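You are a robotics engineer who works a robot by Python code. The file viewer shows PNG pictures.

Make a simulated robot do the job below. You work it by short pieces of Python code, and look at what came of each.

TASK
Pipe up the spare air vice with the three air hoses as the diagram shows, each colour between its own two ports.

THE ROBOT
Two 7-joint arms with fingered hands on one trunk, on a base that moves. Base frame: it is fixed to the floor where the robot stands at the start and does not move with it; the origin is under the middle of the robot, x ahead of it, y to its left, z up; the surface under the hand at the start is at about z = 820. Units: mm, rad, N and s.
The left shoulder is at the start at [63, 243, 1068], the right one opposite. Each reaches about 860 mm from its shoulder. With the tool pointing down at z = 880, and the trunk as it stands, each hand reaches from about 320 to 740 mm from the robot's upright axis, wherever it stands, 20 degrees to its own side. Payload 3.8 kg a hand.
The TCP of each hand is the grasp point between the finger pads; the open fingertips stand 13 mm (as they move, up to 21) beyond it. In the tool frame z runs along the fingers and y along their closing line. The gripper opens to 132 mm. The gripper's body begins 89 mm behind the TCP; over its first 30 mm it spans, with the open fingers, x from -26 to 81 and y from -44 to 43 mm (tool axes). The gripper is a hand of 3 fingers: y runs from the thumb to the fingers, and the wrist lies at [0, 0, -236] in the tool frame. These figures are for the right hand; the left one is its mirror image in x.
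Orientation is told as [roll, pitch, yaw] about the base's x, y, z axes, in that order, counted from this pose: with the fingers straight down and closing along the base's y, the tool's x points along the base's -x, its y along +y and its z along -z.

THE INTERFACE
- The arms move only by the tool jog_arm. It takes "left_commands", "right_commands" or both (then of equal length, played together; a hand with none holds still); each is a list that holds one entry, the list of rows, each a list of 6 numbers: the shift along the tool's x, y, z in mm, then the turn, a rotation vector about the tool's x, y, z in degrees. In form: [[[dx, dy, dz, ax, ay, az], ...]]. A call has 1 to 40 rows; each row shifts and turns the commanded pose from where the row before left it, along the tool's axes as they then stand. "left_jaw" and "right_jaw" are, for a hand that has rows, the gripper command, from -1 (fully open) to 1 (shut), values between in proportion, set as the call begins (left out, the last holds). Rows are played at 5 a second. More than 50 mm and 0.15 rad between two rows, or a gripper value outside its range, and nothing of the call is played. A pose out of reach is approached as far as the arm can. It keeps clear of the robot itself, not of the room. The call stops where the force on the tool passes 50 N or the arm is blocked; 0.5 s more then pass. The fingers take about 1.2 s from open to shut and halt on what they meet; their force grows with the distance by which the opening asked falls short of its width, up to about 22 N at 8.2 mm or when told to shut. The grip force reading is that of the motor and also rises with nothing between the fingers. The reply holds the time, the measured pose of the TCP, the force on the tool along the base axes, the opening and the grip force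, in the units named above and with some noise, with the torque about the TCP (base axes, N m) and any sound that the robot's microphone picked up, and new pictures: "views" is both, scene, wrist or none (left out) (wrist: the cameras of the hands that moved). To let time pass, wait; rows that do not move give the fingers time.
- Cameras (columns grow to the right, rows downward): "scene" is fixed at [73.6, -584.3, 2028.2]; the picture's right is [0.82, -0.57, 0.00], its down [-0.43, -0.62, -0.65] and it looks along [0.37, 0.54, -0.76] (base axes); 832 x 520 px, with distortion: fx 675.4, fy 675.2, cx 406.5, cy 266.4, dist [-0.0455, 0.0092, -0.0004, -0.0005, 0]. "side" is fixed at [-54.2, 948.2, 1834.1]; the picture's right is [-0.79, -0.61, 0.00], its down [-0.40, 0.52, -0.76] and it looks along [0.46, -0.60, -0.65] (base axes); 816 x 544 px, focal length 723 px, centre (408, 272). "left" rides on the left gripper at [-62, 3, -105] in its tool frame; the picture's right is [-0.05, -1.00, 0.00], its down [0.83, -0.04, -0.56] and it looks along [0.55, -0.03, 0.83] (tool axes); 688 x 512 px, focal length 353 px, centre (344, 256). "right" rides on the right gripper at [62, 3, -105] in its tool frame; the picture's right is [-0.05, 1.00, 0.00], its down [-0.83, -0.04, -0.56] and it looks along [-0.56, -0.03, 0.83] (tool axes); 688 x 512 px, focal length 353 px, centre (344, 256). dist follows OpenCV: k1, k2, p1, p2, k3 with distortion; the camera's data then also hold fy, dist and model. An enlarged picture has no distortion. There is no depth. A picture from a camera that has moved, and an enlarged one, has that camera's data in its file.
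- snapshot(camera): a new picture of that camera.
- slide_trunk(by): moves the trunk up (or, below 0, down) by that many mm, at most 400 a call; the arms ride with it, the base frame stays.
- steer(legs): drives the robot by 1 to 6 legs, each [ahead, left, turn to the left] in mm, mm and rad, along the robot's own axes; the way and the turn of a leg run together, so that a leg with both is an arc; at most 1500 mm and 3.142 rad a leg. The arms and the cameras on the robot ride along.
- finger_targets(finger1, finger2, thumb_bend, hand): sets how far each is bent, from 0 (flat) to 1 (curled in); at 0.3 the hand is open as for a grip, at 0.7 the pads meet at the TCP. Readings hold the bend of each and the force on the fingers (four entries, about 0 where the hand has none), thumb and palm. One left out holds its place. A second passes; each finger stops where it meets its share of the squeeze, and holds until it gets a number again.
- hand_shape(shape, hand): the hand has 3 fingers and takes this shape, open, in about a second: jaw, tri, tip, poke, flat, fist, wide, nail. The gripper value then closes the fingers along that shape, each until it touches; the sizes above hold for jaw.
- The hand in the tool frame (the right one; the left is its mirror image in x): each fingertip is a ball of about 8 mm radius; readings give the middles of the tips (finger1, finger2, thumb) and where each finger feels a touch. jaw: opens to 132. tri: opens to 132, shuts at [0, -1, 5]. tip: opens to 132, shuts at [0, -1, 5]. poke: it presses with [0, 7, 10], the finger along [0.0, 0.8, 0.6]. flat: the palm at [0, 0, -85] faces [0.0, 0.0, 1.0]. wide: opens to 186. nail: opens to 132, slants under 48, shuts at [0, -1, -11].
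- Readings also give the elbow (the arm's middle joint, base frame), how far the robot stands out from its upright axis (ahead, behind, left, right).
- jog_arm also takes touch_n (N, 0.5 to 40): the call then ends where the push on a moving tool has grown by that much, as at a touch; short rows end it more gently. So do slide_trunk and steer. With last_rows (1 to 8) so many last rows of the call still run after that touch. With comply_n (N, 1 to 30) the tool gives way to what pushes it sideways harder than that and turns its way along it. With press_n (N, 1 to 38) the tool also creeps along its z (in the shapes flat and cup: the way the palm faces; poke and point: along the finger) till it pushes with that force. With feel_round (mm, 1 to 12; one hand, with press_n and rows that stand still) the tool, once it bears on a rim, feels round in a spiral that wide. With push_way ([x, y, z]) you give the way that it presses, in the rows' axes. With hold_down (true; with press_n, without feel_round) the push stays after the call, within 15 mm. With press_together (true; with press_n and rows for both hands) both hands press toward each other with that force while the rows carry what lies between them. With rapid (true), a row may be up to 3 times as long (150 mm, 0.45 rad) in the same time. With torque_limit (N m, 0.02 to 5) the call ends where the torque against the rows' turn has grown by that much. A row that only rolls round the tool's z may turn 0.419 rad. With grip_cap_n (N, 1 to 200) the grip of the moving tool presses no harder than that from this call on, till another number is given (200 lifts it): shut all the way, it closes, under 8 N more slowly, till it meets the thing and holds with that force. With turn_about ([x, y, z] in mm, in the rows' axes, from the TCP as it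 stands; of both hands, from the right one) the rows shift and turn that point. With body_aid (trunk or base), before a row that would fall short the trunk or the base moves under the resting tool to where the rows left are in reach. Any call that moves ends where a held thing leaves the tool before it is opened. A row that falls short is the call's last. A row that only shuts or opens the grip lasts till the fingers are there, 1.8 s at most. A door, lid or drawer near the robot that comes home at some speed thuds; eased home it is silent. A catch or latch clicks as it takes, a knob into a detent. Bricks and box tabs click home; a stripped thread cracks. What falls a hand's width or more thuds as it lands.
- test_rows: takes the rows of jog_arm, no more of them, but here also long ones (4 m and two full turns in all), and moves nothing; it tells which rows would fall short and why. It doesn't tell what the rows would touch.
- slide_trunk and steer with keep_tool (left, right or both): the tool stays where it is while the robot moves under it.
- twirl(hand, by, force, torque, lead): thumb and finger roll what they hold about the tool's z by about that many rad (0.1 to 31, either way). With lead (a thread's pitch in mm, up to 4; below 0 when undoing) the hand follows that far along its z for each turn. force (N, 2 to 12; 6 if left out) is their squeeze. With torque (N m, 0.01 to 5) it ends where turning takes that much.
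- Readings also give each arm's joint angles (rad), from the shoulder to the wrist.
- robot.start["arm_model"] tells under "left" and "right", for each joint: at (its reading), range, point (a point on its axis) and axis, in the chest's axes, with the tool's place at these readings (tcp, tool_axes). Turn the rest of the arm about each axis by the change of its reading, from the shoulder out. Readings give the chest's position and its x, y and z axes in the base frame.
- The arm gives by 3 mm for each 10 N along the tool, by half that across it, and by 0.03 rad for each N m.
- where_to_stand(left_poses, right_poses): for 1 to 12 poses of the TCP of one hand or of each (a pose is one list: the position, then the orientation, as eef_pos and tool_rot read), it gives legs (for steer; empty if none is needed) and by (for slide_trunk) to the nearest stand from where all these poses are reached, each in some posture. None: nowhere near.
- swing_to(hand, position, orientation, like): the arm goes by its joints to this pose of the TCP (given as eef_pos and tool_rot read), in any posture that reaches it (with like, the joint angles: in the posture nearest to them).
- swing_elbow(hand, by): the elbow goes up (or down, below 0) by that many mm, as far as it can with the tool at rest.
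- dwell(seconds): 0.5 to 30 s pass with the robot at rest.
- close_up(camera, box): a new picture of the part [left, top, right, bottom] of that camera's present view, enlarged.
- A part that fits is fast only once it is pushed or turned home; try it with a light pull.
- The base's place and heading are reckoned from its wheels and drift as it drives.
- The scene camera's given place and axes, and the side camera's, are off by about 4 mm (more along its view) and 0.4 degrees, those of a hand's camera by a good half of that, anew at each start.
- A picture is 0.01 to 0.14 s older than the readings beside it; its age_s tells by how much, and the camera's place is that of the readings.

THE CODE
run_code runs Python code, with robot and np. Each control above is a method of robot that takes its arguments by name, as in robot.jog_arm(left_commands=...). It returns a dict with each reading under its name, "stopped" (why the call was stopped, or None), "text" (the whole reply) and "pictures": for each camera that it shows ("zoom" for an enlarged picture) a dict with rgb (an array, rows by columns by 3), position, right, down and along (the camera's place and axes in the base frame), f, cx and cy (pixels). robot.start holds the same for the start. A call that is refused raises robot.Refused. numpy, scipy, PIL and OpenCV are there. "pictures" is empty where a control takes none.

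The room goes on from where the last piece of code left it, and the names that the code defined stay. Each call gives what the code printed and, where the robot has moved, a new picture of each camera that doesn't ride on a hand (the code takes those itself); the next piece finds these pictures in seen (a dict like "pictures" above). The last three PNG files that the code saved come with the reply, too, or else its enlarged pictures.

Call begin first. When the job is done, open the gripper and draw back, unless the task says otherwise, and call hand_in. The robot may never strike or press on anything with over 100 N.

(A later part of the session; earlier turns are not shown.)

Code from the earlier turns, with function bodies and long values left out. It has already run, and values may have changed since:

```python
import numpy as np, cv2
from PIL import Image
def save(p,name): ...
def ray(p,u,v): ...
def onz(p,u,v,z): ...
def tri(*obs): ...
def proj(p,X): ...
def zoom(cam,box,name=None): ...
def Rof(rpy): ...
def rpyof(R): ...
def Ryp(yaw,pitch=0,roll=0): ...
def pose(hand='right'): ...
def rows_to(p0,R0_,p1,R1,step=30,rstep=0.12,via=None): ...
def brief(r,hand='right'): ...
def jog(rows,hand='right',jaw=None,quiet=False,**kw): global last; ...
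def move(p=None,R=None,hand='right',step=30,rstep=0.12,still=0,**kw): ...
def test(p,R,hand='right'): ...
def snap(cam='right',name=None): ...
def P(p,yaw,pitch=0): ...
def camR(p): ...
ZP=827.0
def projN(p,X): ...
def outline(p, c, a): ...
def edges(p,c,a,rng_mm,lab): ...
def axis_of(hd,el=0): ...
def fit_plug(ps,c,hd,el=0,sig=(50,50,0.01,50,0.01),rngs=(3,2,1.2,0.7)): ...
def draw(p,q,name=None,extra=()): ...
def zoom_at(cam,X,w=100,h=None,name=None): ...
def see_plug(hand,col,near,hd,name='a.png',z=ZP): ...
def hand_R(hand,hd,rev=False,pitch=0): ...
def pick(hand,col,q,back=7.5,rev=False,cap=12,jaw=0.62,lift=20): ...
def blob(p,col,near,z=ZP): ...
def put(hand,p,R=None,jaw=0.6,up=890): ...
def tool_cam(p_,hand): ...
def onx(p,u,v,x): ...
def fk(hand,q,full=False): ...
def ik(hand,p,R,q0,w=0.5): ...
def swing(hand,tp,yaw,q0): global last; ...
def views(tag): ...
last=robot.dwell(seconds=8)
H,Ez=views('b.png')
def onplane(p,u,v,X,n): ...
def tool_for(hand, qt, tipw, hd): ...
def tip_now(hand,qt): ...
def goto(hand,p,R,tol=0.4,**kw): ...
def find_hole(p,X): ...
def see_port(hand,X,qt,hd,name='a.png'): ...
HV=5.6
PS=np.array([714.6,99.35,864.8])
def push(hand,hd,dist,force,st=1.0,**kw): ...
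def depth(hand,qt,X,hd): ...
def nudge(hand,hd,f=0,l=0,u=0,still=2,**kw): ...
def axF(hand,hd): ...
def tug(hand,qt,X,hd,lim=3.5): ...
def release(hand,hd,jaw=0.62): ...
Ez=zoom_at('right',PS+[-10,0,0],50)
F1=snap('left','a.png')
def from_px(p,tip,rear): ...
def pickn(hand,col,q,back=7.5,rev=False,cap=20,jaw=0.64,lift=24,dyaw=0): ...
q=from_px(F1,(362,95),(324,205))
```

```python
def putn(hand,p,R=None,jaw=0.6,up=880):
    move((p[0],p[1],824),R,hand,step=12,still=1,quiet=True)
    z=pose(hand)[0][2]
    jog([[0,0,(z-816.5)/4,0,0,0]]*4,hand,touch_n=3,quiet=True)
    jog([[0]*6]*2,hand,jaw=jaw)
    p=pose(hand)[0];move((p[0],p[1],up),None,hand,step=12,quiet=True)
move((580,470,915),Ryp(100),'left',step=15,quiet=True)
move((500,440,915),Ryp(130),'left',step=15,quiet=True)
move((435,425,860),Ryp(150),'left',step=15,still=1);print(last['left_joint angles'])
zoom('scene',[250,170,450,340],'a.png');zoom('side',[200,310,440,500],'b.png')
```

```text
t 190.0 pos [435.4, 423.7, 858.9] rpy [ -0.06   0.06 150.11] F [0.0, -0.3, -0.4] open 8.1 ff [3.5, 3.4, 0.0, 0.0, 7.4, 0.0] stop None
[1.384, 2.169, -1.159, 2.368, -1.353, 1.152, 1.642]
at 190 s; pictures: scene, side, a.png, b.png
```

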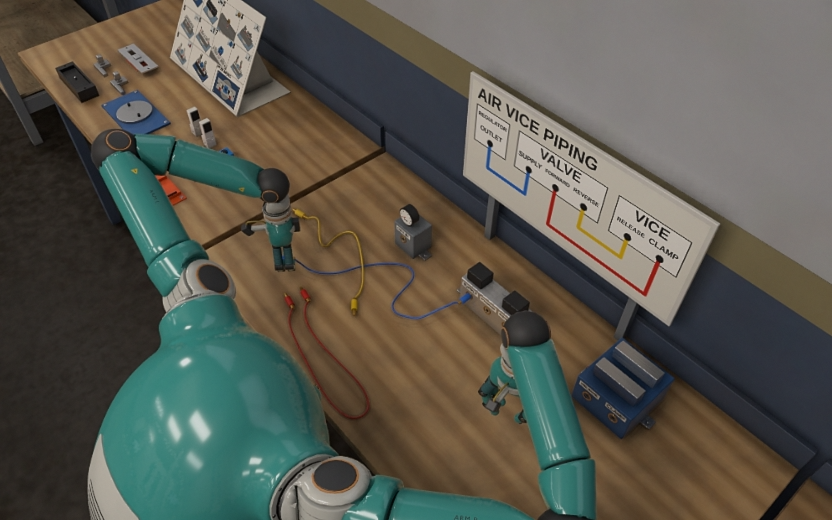

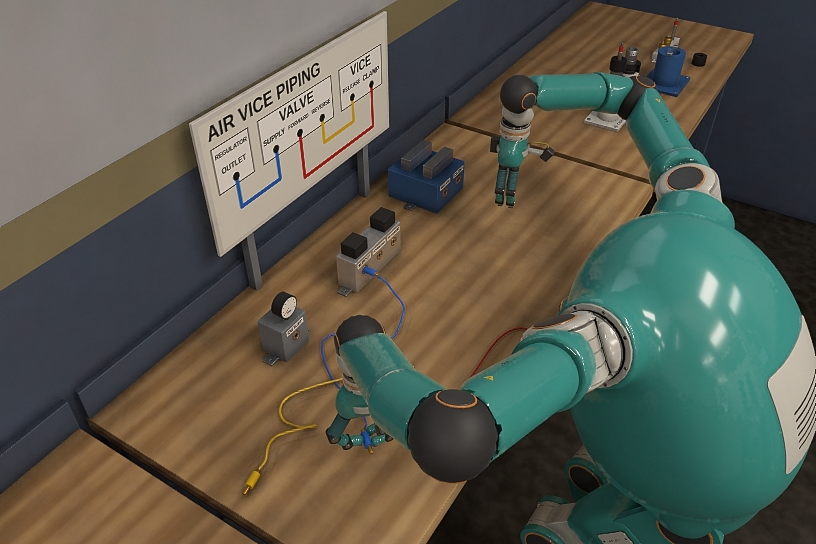

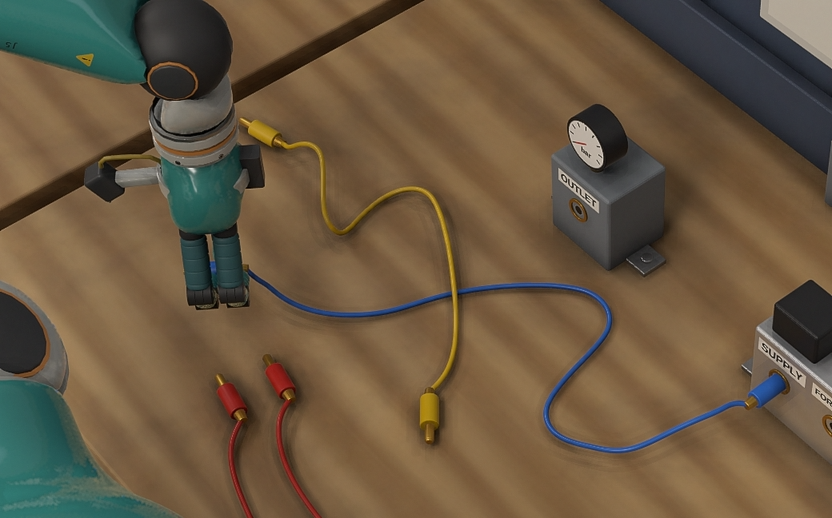

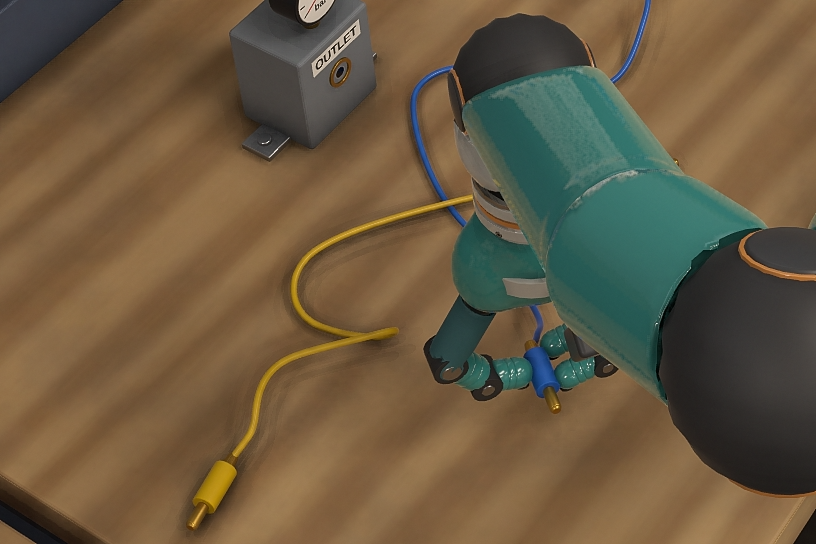

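```python
putn('left',(435,425),Ryp(150))
move((470,500,960),Ryp(120),'left',quiet=True)
Ht=tool_cam(H,'left')
p_,R_=np.array([643.3,74.4,855.5]),Ryp(-172.98);Hc=dict(H);Hc['position']=R_.T@(H['position']-p_)
for k in('right','down','along'): Hc[k]=R_.T@H[k]
print('thumb pin',onx(Hc,650,183,-10.5),'finger pin',onx(Hc,20,55,-22.5),onx(Hc,40,243,1.5))
qr=np.array(last['right_joint angles']);print(qr)
for tp,yaw in [((430,335,816),83),((392,340,816),83),((510,250,816),-121),((700,42,854),10),((730,-298,854),10),((725,-235,854),10)]:
    q_,e=ik('right',np.array(tp,float),Ryp(yaw),np.array([1.9,0.5,-1.2,1.6,1.6,-1.6,0]));print('R',tp,q_,round(e,1),fk('right',q_,True)[2][3])
for tp,yaw in [((700,42,854),180),((706,-12,854),180),((675,322,854),180)]:
    q_,e=ik('left',np.array(tp,float),Ryp(yaw),np.array([1.9,0.7,-1.2,1.4,-1.6,1.6,2.5]));print('L',tp,q_,round(e,1))
test((430,335,850),Ryp(83),'right')
```

```text
t 192.7 pos [435.8, 424.2, 818.0] rpy [ -0.06  -0.06 150.  ] F [0.4, 0.6, 0.4] open 8.2 ff [5.0, 4.3, 0.0, 0.1, 10.1, 0.0] stop stopped in row 4 (left hand): the force on the tool changed by as much as was asked; the commanded pose now lies on the row's line, as far along as the tool got
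   > stopped in row 4 (left hand): the force on the tool changed by as much as was asked; the commanded pose now lies on the row's line, as far along as the tool got
 t 194.1 pos [435.7, 424.1, 818.0] rpy [ -0.06  -0.06 150.  ] F [0.11, 0.26, 0.57] open 26.1 ff [0.2, 0.3, 0.0, 0.1, 0.0, 0.0] stop None
thumb pin [-10.5  -30.9  -20.32] finger pin [-22.5   29.8  -22.63] [  1.5   31.95 -18.47]
[ 1.76  1.33 -0.9   2.05  1.78 -1.78 -0.75]
R (430, 335, 816) [ 2.17 -0.35 -1.28  0.79  1.52 -1.52 -1.43] 0.0 [ 406.24   37.25 1067.53]
R (392, 340, 816) [ 2.18 -0.37 -1.28  0.88  1.52 -1.53 -1.32] 0.0 [ 400.94   41.42 1067.15]
R (510, 250, 816) [ 2.   -0.04 -1.23  1.11  1.41 -1.61  2.1 ] 0.0 [ 477.62  -47.25 1046.76]
R (700, 42, 854) [ 1.98  0.48 -1.25  1.1   1.53 -1.61 -0.69] 0.0 [ 526.81 -201.67 1081.08]
R (730, -298, 854) [ 1.75  1.16 -1.17  1.27  1.59 -1.58 -1.23] 0.0 [ 455.98 -417.8  1086.84]
R (725, -235, 854) [ 1.78  1.08 -1.18  1.34  1.57 -1.59 -1.08] 0.0 [ 472.51 -395.19 1084.2 ]
L (700, 42, 854) [ 1.94  0.6  -1.22  1.23 -1.61  1.62  2.61] 0.0
L (706, -12, 854) [ 1.99  0.43 -1.23  1.03 -1.62  1.61  2.59] 0.0
L (675, 322, 854) [ 1.71  1.29 -1.16  1.58 -1.52  1.55  2.26] 0.0
every row is in reach
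right fingertips at the last pose, as now bent (base frame): [[409.0, 325.0, 845.0], [412.0, 349.0, 845.0], [453.0, 332.0, 846.0]]
at 197 s; pictures: scene, side
```

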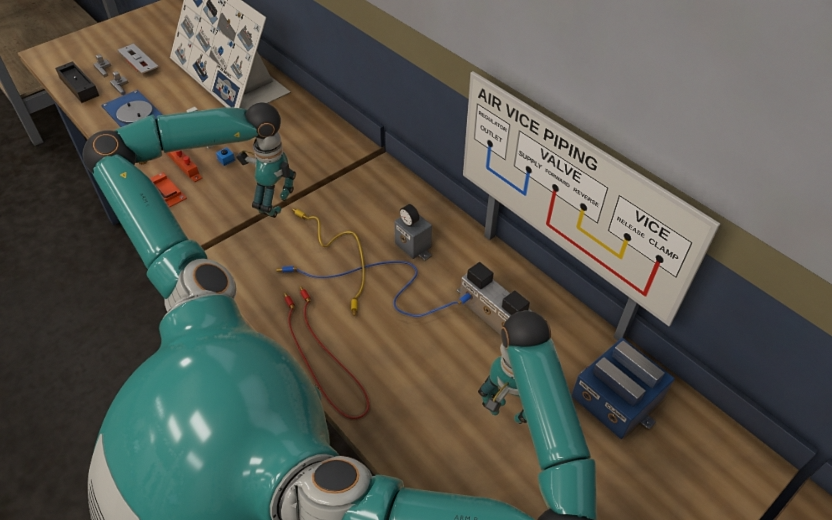

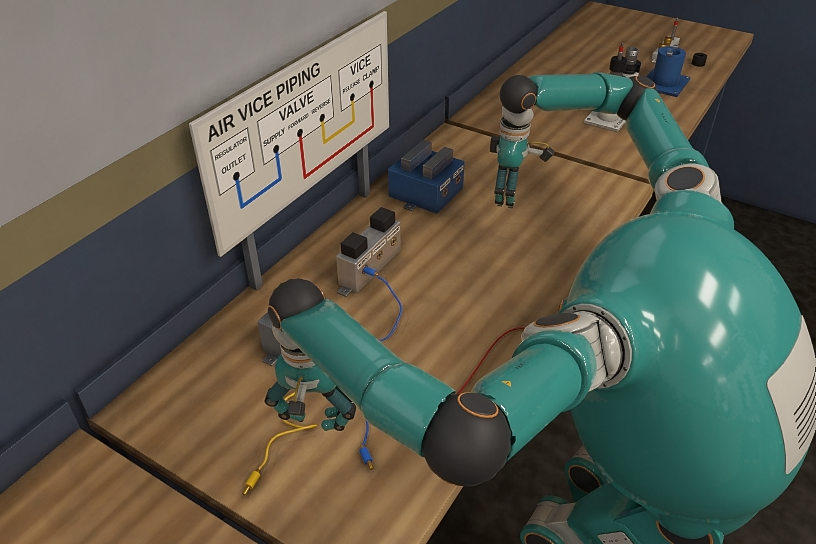

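```python
last=robot.hand_shape(shape='jaw',hand='left')
move((440,345,930),Ryp(83),'left',jaw=0.62,quiet=True)
move((430,338,865),Ryp(83),'left',step=15,still=2);print(last['left_joint angles'])
q=see_plug('left','r',(430,340),83)
```

```text
t 201.3 pos [430.7, 337.4, 864.7] rpy [-0.06  0.   83.19] F [-0.2, -0.1, -0.23] open 24.7 ff [0.0, 0.0, 0.0, 0.0, 0.1, 0.0] stop None
[1.382, 1.962, -0.949, 2.527, -1.4, 1.293, 0.867]
plug [428.85 338.96 827.    84.17  -0.  ] blob [428.55 337.16 827.  ]
at 201 s; pictures: scene, side, a.png
```

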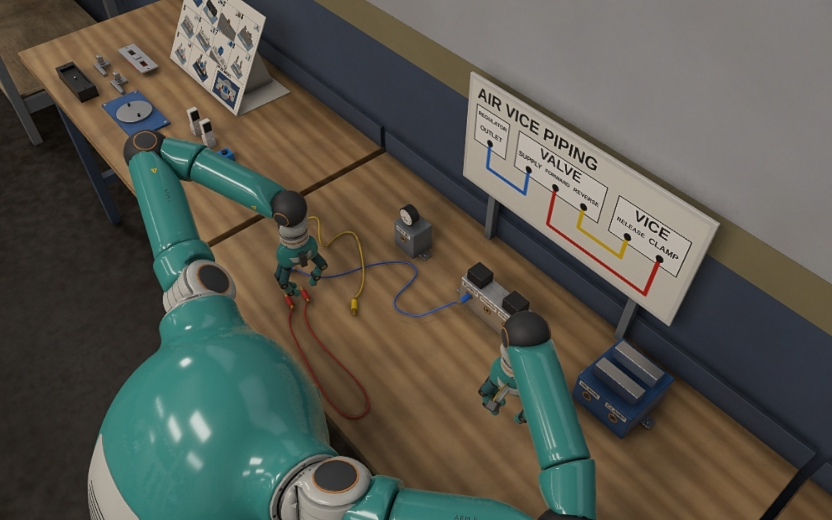

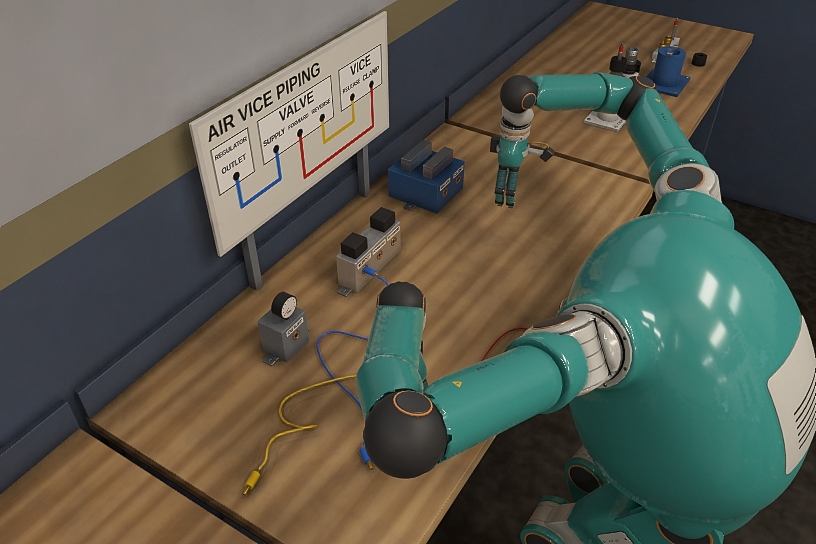

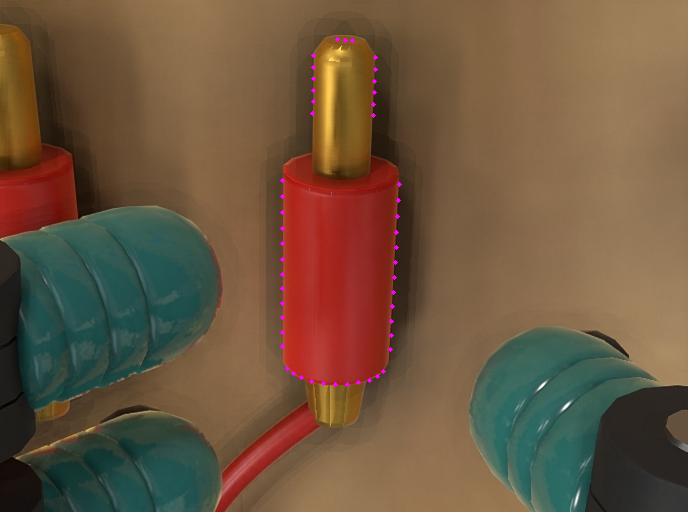

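```python
test((428.8,338,834),Ryp(84),'left')
zg=pick('left','r',q,back=1,rev=True,cap=9);print(last['left_joint angles'])
```

```text
every row is in reach
left fingertips at the last pose, as now bent (base frame): [[410.0, 353.0, 829.0], [407.0, 329.0, 829.0], [450.0, 336.0, 830.0]]
plug [429.05 337.93 827.    84.26   0.  ] blob [428.73 336.15 827.  ]
 t 205.0 pos [428.0, 338.2, 834.0] rpy [-0.17  0.   84.11] F [0.0, -0.4, 0.4] open 25.6 ff [0.4, 0.2, 0.0, 0.0, 0.0, 0.0] stop stopped in row 7 (left hand): the force on the tool changed by as much as was asked; the commanded pose now lies on the row's line, as far along as the tool got
   > stopped in row 7 (left hand): the force on the tool changed by as much as was asked; the commanded pose now lies on the row's line, as far along as the tool got
 t 207.6 pos [428.4, 338.2, 856.0] rpy [-0.17  0.   84.11] F [-0.16, 0.11, -0.04] open 10.2 ff [3.8, 3.7, 0.0, 0.1, 7.6, 0.1] stop None
zg 835.2 [[-12.1, 12.1, 5.3], [12.3, 12.4, 4.4], [0.1, -13.1, 4.2]]
[0.942, 1.967, -0.543, 2.515, -1.408, 1.246, 0.892]
at 208 s; pictures: scene, side, a.png, b.png
```

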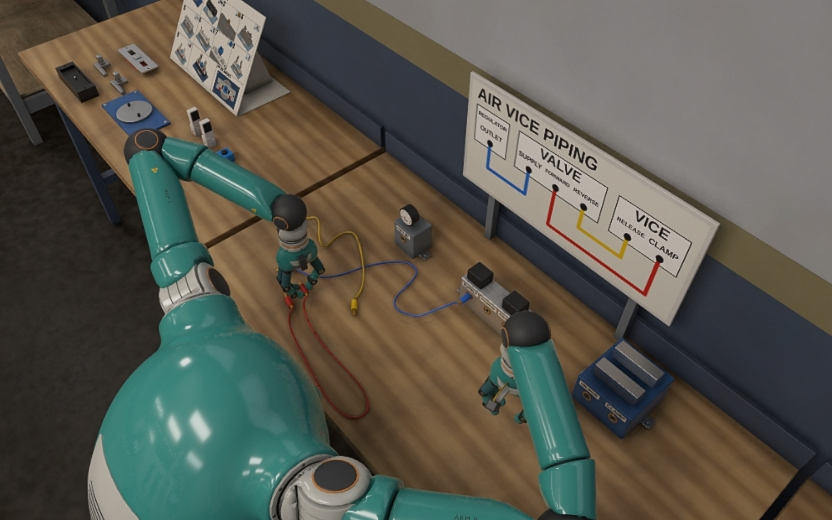

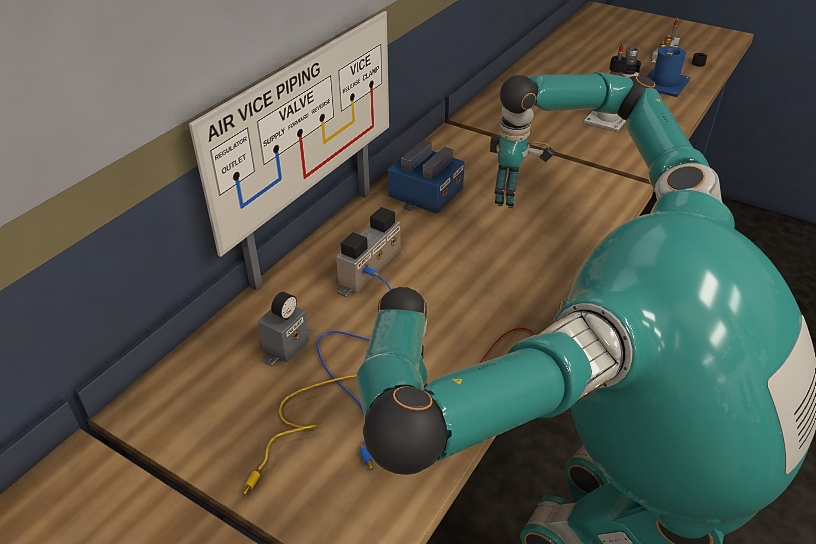

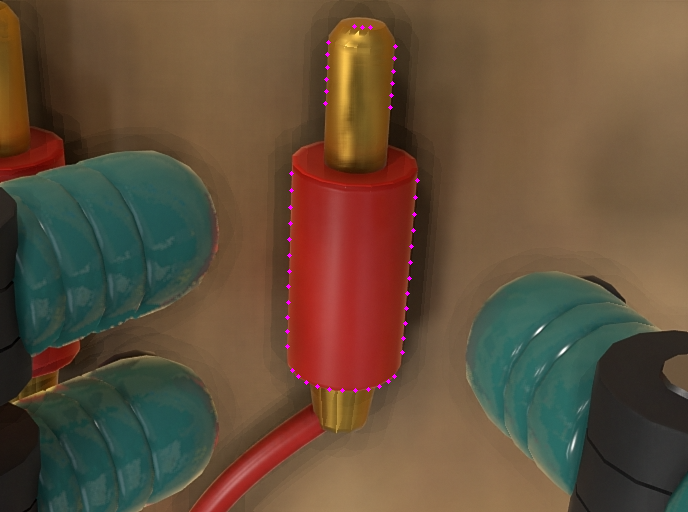

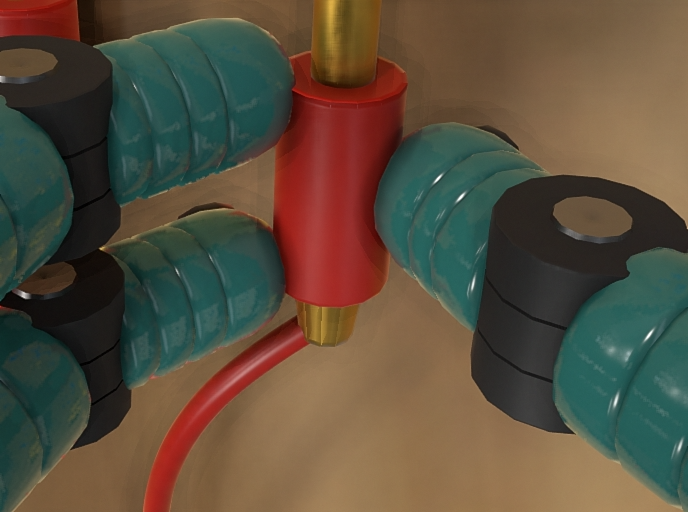

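```python
move((540,-290,950),Ryp(10),'right',quiet=True)
move((470,270,950),Ryp(65),'left',step=18,quiet=True);print(last['left_joint angles'])
move((520,110,970),Ryp(35),'left',step=18,quiet=True);print(last['left_joint angles'])
move((610,-5,880),Ryp(5),'left',step=18,quiet=True);print(last['left_joint angles'])
put('left',(610,-5),Ryp(5),up=900)
zoom('scene',[260,220,540,440],'a.png')
```

```text
[1.396, 1.457, -0.501, 2.356, -1.279, 1.836, 0.855]
[2.011, 1.012, -1.045, 2.08, -1.295, 1.751, 0.595]
[1.962, 0.595, -1.199, 1.552, -1.566, 1.663, -0.103]
 t 219.3 pos [610.0, -5.7, 835.3] rpy [-0.23 -0.11  5.16] F [0.21, -0.06, 0.31] open 25.5 ff [0.0, 0.0, 0.0, 0.0, 0.0, 0.0] stop None
at 221 s; pictures: scene, side, a.png
```

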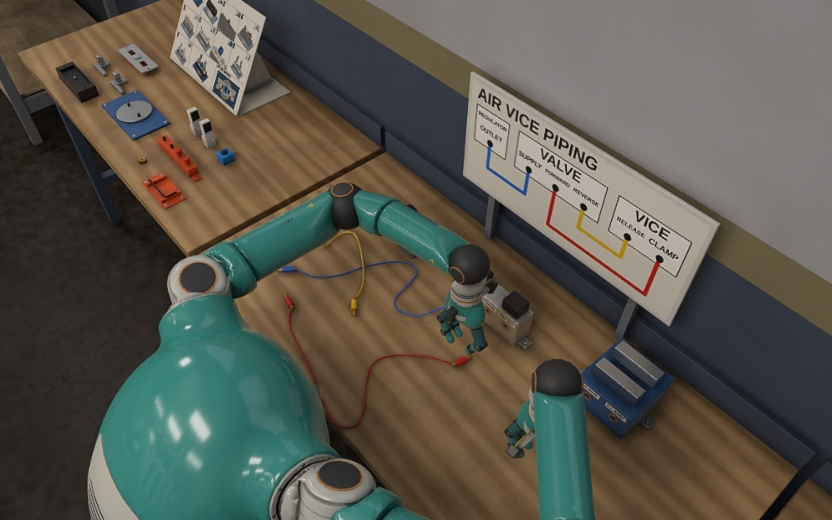

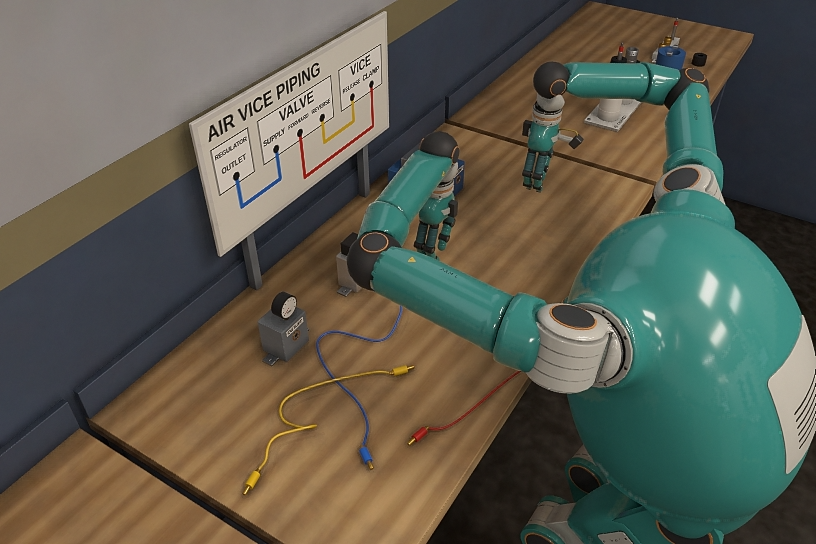

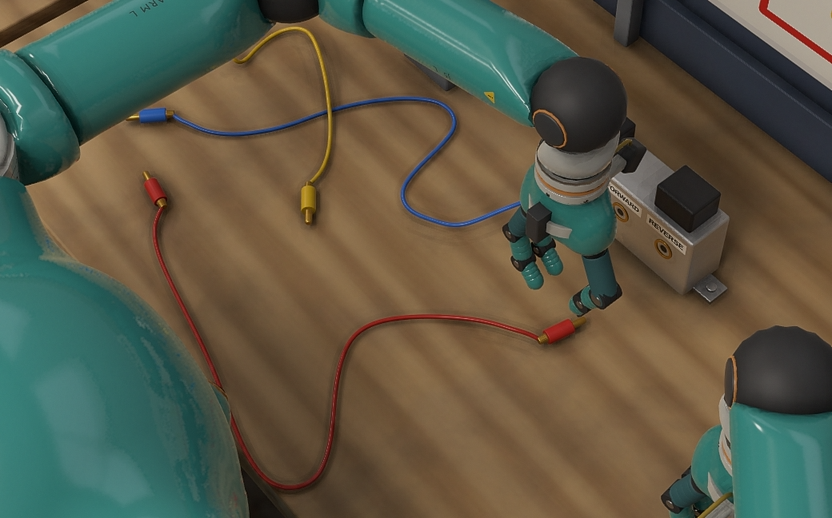

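```python
move((560,150,980),Ryp(20),'left',quiet=True)
move((560,430,990),Ryp(20),'left',quiet=True);print(last['left_joint angles'])
last=robot.hand_shape(shape='nail',hand='right')
move((590,-20,920),Ryp(5),'right',jaw=0.64,quiet=True)
move((603,-5,855),Ryp(5),'right',step=15,still=2);print(last['right_joint angles'])
q=see_plug('right','r',(611,-5),5)
G1=snap('right','b.png')
```

```text
[1.707, 1.796, -0.965, 1.843, -1.262, 1.738, -0.689]
 t 230.2 pos [604.7, -2.1, 853.9] rpy [0.   0.06 4.81] F [0.02, 0.25, 0.24] open 23.5 ff [0.0, 0.0, 0.1, 0.0, 0.0, 0.0] stop None
[1.871, 0.728, -1.187, 1.698, 1.534, -1.641, -0.279]
plug [612.85  -6.38 827.    -6.56   0.  ] blob [614.55  -6.68 827.  ]
at 230 s; pictures: scene, side, a.png, b.png
```

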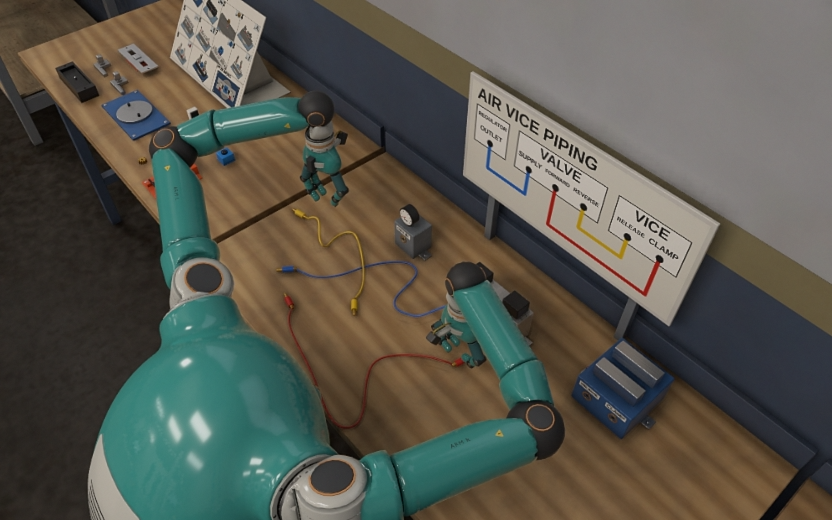

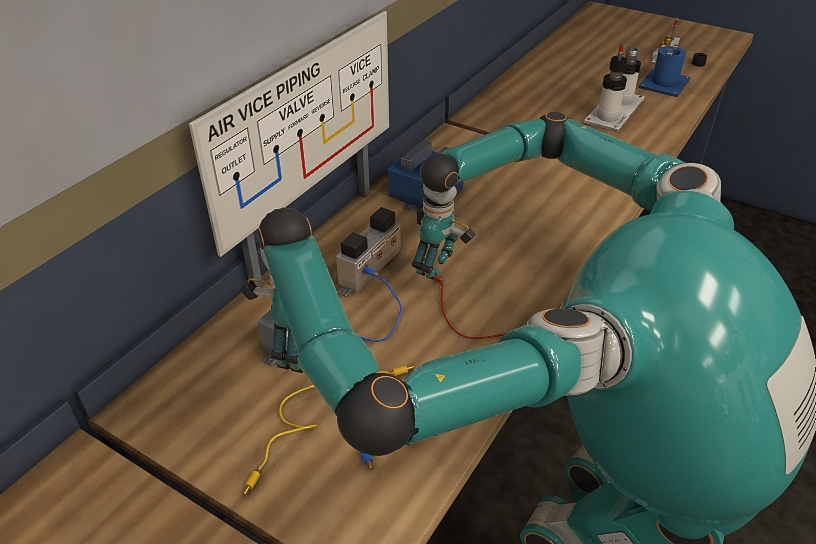

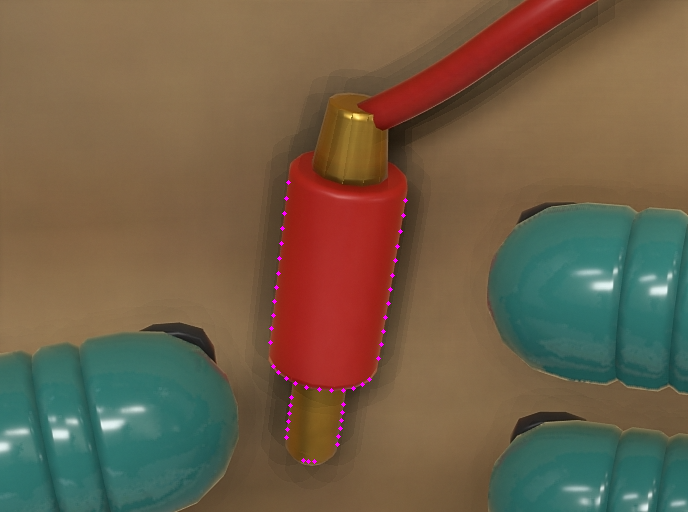

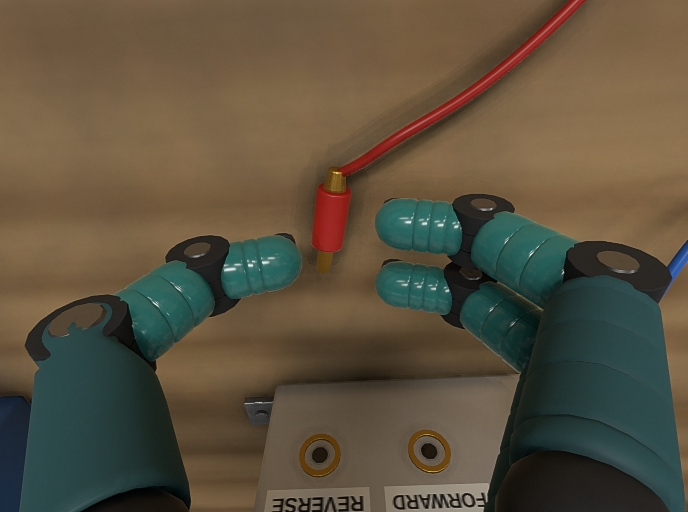

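```python
e1,e2=onz(G1,276,384,820),onz(G1,515,374,820);d=e2-e1;print(e1,e2,np.degrees(np.arctan2(-d[0],d[1])))
print('FWD',onplane(G1,429,451.5,e1,axis_of(HV)),'REV',onplane(G1,320,455,e1,axis_of(HV)))
qt=pickn('right','r',q,back=7.5)
```

```text
[733.82 -39.39 820.  ] [719.68 107.46 820.  ] 5.5006337139396635
FWD [725.4   46.44 864.76] REV [730.87  -9.36 864.57]
plug [610.87  -7.11 827.    -6.39   0.  ] blob [613.07  -7.45 827.  ]
 t 235.2 pos [603.4, -5.7, 816.3] rpy [-0.06 -0.23 -6.47] F [-0.4, 0.8, 0.3] open 23.6 ff [0.2, 0.1, 0.0, 0.0, 0.3, 0.0] stop stopped in row 9 (right hand): the force on the tool changed by as much as was asked; the commanded pose now lies on the row's line, as far along as the tool got
   > stopped in row 9 (right hand): the force on the tool changed by as much as was asked; the commanded pose now lies on the row's line, as far along as the tool got
 t 238.6 pos [604.2, -5.9, 839.3] rpy [-0.06 -0.23 -6.47] F [-0.17, -0.11, -0.18] open 6.7 ff [6.1, 8.3, 0.0, 0.0, 16.8, 0.1] stop None
zg 815.8 [[11.6, 9.0, -10.9], [-11.9, 10.6, -11.2], [-0.1, -13.1, -12.4]] [[9.7, 2.1, -11.4], [-12.3, 5.3, -10.3], [-0.1, -8.1, -11.1]]
in hand [ -5.45  -1.45 -11.2  179.47  -0.  ]
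at 239 s; pictures: scene, side, a.png, b.png
```

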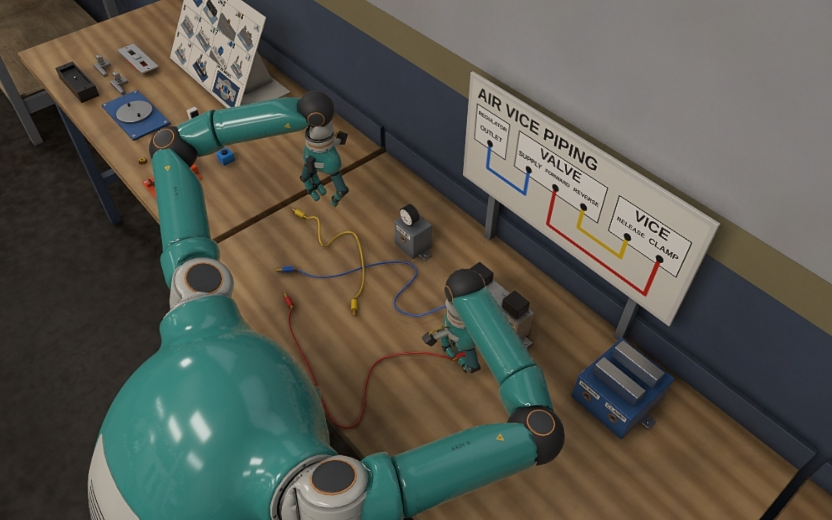

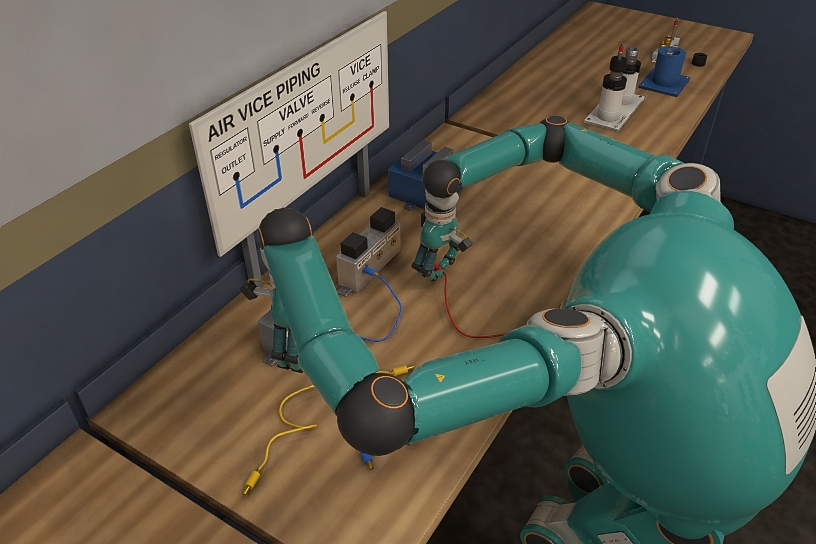

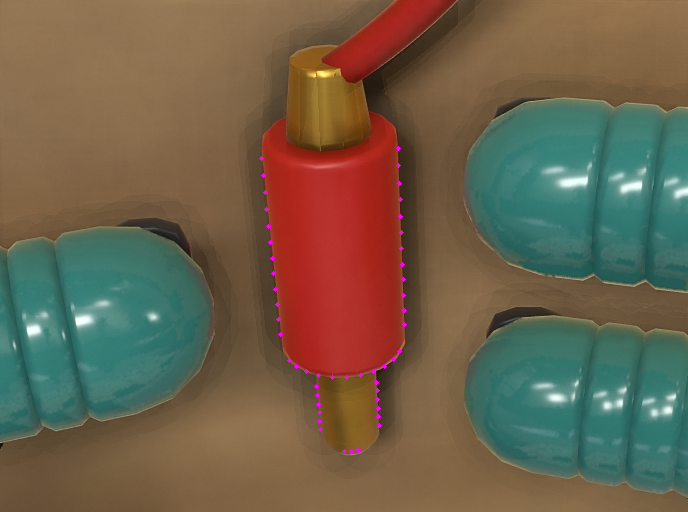

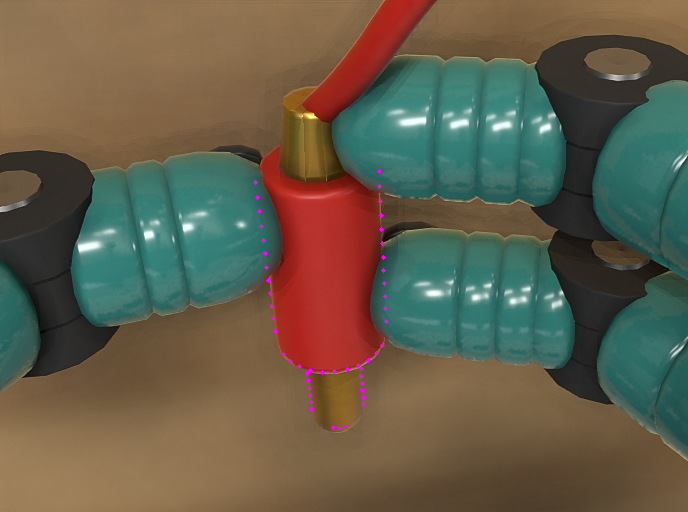

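```python
PF=np.array([724.5,46.0,865.])
p,R=tool_for('right',qt,PF-45*axis_of(HV)+[0,0,15],HV);move(p,R,'right',step=15,quiet=True)
p,R=tool_for('right',qt,PF-12*axis_of(HV),HV);goto('right',p,R,step=8,tol=0.6)
last=robot.dwell(seconds=0.5)
qt,ha,hb,Pz=see_port('right',PF,qt,HV)
snap('right','b.png')
```

```text
t 243.9 pos [679.4, 42.7, 855.1] rpy [ 0.23 -0.11  5.1 ] F [0.19, -0.24, 0.32] open 6.9 ff [6.4, 8.4, 0.0, 0.1, 16.7, 0.0] stop None
in hand [ -6.87  -1.85 -11.2  180.37  -0.  ] hole px [322.22 231.32] size 8.0 6.1 on plane [724.65  44.46 862.85] on z [722.27  44.37 865.  ] tip [714.27  43.73 866.53]
at 244 s; pictures: scene, side, a.png, b.png
```

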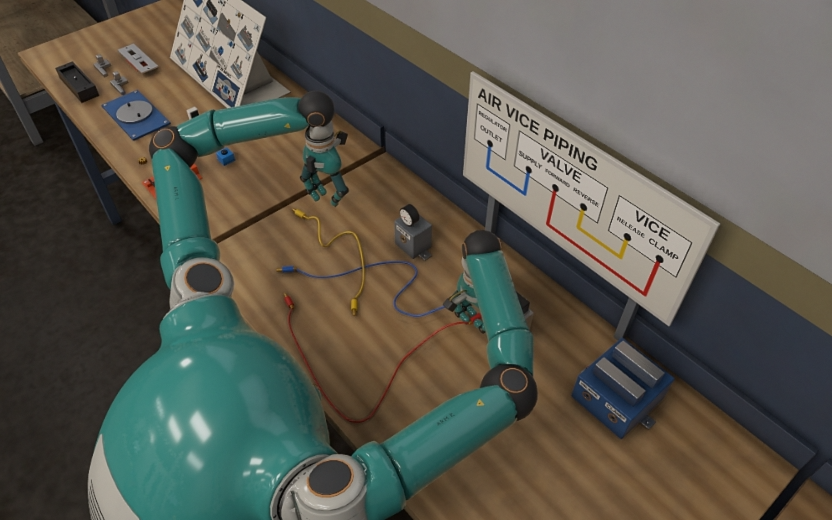

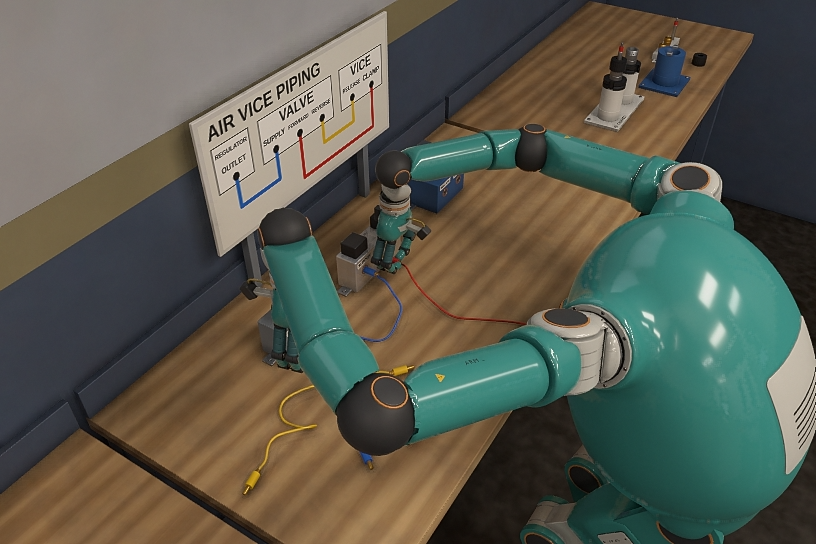

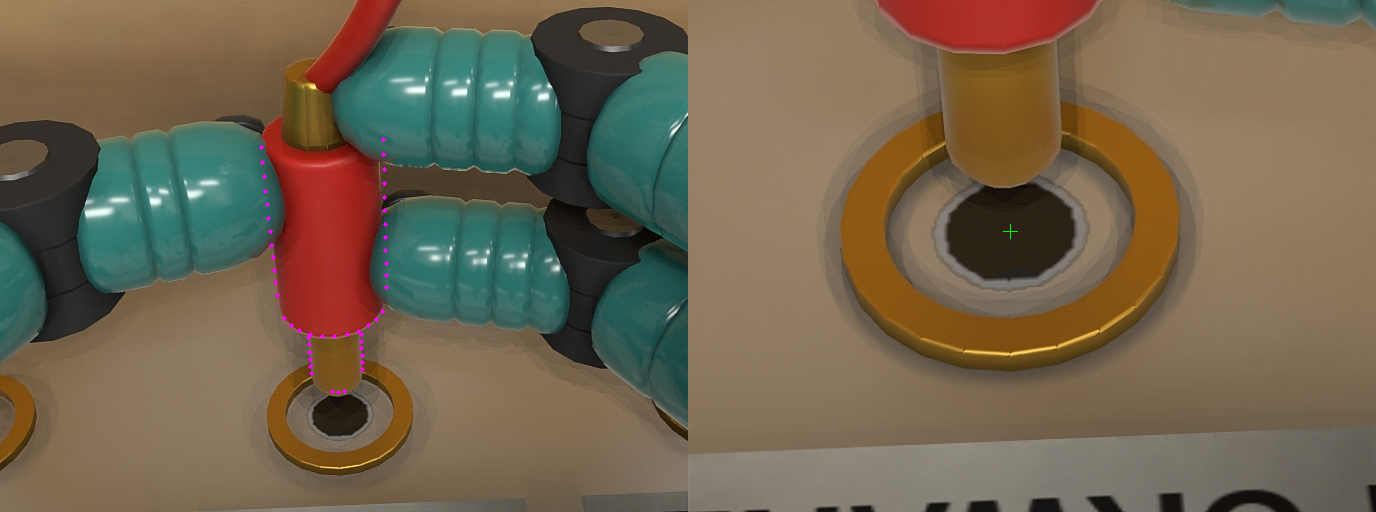

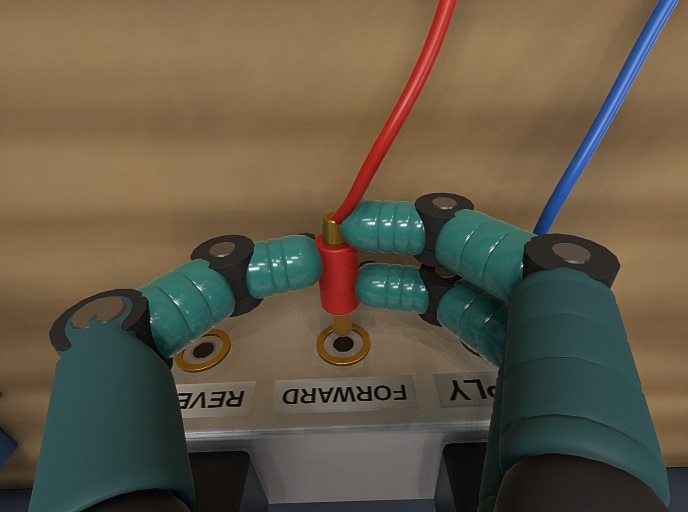

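```python
PF=hb.copy()
nudge('right',HV,0,-0.1,-1.5);depth('right',qt,PF,HV)
push('right',HV,15,3.5);depth('right',qt,PF,HV)
zoom('right',[240,190,450,380],'a.png')
```

```text
t 245.1 pos [678.8, 43.1, 853.5] rpy [ 0.23 -0.23  5.1 ] F [-0.12, 0.07, -0.08] open 6.9 ff [6.4, 8.4, 0.0, 0.0, 16.7, 0.0] stop None
   depth -8.6 lateral 0.6 up -0.2
 t 248.6 pos [689.7, 43.9, 853.1] rpy [ 0.11 -0.23  5.16] F [0.0, 1.0, 0.9] open 6.7 ff [5.9, 9.4, 0.0, 0.0, 17.3, 0.1] stop stopped in row 15 (right hand): the force on the tool changed by as much as was asked; the commanded pose now lies on the row's line, as far along as the tool got
   > stopped in row 15 (right hand): the force on the tool changed by as much as was asked; the commanded pose now lies on the row's line, as far along as the tool got
   depth 2.3 lateral 0.4 up -0.6
at 249 s; pictures: scene, side, a.png
```

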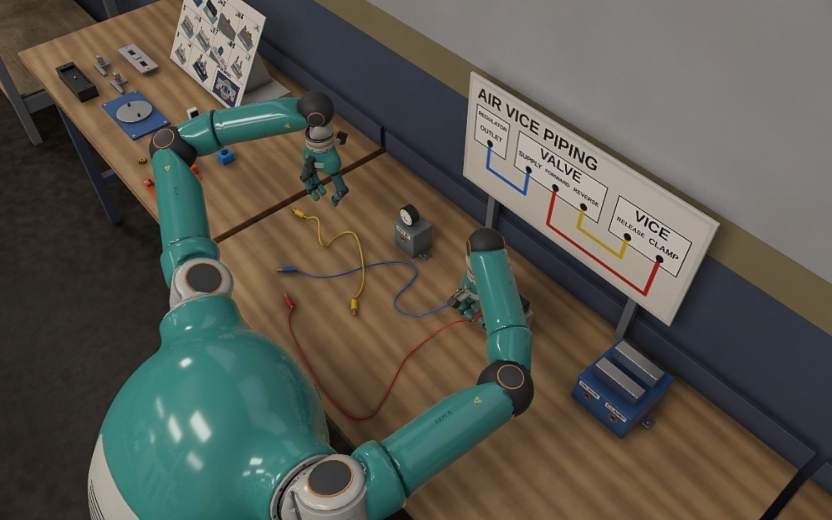

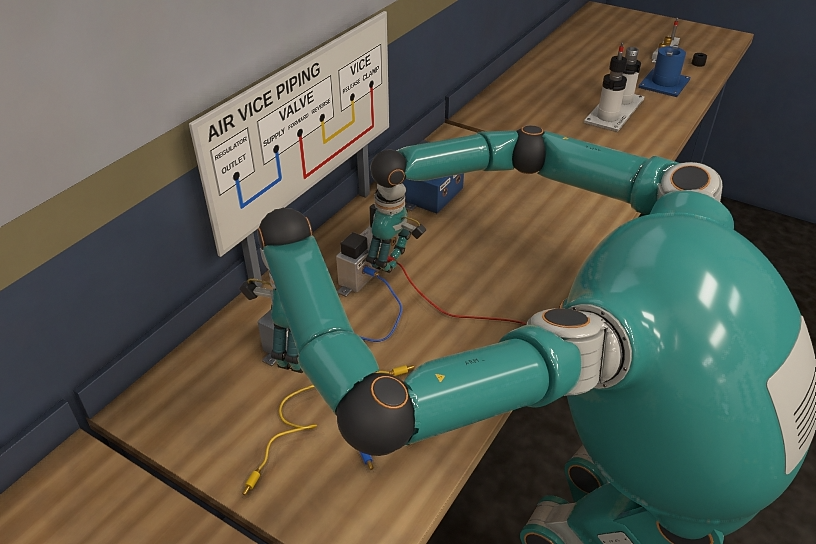

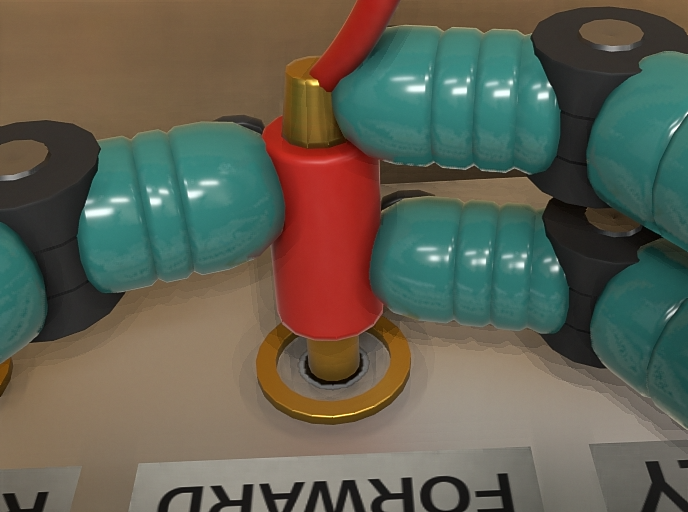

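```python
def seat(hand,qt,X,hd,fmax=19,n=18):
    snapd=False
    for i in range(n):
        r=nudge(hand,hd,1.5,quiet=True);f=axF(hand,hd);F=np.array(r.get(hand+'_mean force',r[hand+'_ft_force']))
        d=(tip_now(hand,qt)-X)@axis_of(hd);h=[l for l in r['text'].split('\n') if 'heard' in l]
        print('   F %.1f side %.1f up %.1f depth %.1f'%(f,F@axis_of(hd+90),F[2],d),r[hand+'_finger forces'],h)
        if h: snapd=True;break
        if -f>fmax or r['stopped']: break
    return snapd
ok=seat('right',qt,PF,HV);print(ok,last.get('right_touch'))
zoom('right',[240,190,450,380],'a.png')
```

```text
F -2.7 side 0.5 up 1.1 depth 2.5 [6.3, 9.0, 0.0, 0.0, 17.5, 0.1] []
   F -5.6 side -0.3 up 0.5 depth 2.8 [6.5, 9.2, 0.0, 0.0, 17.4, 0.1] []
   F -3.6 side 0.5 up 0.9 depth 5.9 [6.4, 9.4, 0.0, 0.0, 17.1, 0.1] []
   F -6.0 side -0.4 up 1.0 depth 6.9 [6.5, 9.3, 0.0, 0.0, 17.7, 0.0] []
   F -8.7 side -0.0 up 1.8 depth 7.3 [7.3, 9.3, 0.1, 0.0, 18.0, 0.0] []
   F -8.5 side 0.1 up 1.1 depth 7.4 [7.2, 9.1, 0.0, 0.0, 17.7, 0.0] []
   F -12.7 side -1.1 up 2.1 depth 8.6 [8.0, 8.6, 0.0, 0.0, 18.8, 0.0] []
   F -16.4 side -1.7 up 3.0 depth 9.8 [8.9, 8.7, 0.0, 0.1, 18.4, 0.0] []
   F -17.9 side -1.0 up 2.5 depth 10.4 [9.7, 8.5, 0.0, 0.1, 18.9, 0.0] []
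   F -15.9 side -0.7 up 2.6 depth 13.4 [9.2, 10.0, 0.0, 0.0, 18.5, 0.1] []
   F -16.2 side -1.3 up 2.4 depth 14.0 [8.7, 12.6, 0.0, 0.0, 18.8, 0.1] ['heard: snap']
True [[8.7, 5.1, -10.2], [-12.2, 6.2, -10.8], [0.0, -7.7, -11.2]]
at 256 s; pictures: scene, side, a.png
```

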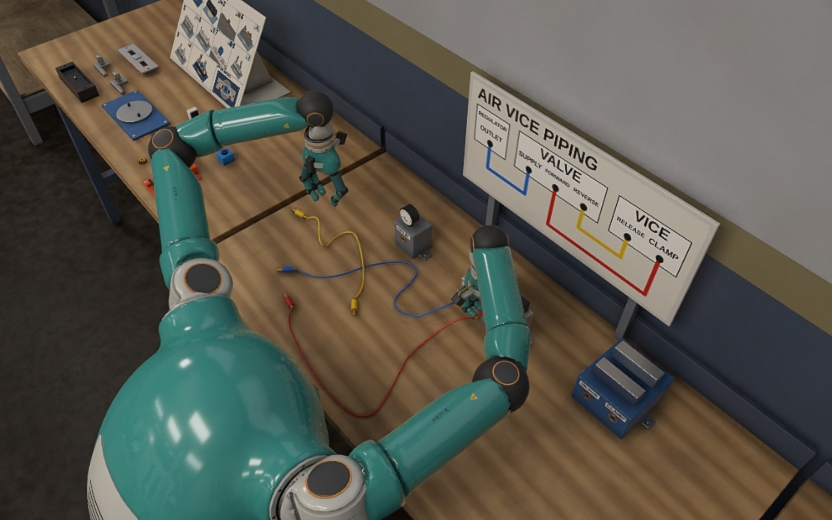

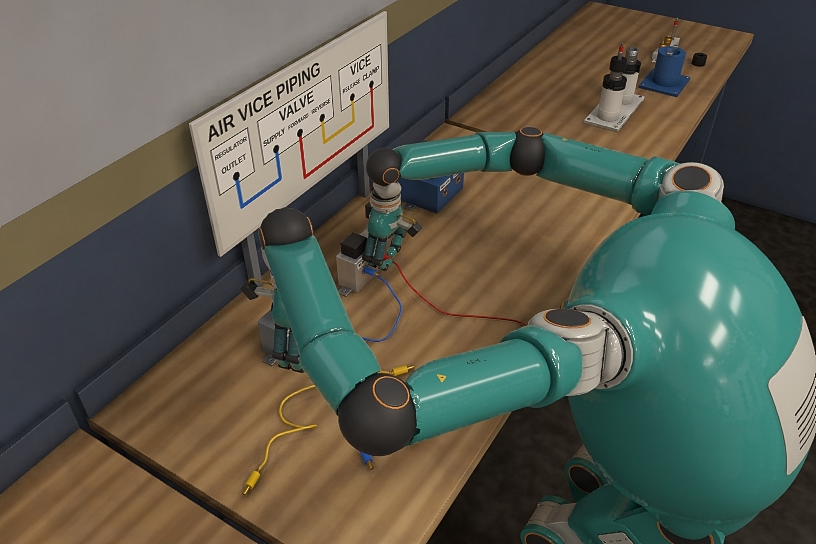

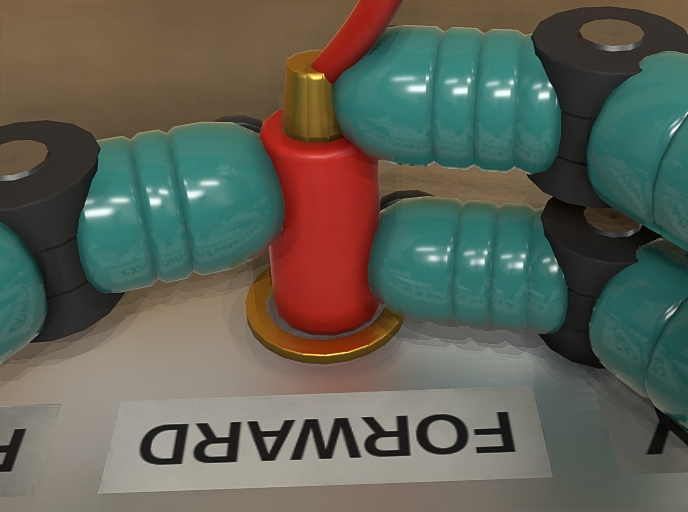

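```python
nudge('right',HV,1.0);depth('right',qt,PF,HV)
tug('right',qt,PF,HV)
release('right',HV,jaw=0.65)
zoom_at('right',PF,90,name='a.png')
```

```text
t 257.1 pos [701.7, 45.4, 853.2] rpy [ 0.11 -0.29  5.84] F [-17.74, -4.01, 2.47] open 6.7 ff [8.7, 14.5, 0.0, 0.0, 19.4, 0.0] stop None
   depth 14.4 lateral 1.1 up -0.4
   F -14.2 depth 14.3 []
   F -10.3 depth 14.1 []
   F -5.4 depth 13.9 []
   F -1.7 depth 13.7 []
   F 1.9 depth 13.6 []
   F 3.7 depth 13.5 []
 t 263.9 pos [699.8, 44.6, 854.4] rpy [ 0.17 -0.52  5.39] F [-0.26, -1.15, 0.35] open 24.2 ff [0.1, 3.2, 0.0, 0.0, 0.1, 0.0] stop None
 t 267.4 pos [656.1, 38.8, 917.6] rpy [ 0.17 -0.4   5.27] F [0.5, 0.2, 0.3] open 23.6 ff [0.1, 0.0, 0.0, 0.1, 0.0, 0.0] stop None
at 267 s; pictures: scene, side, a.png
```

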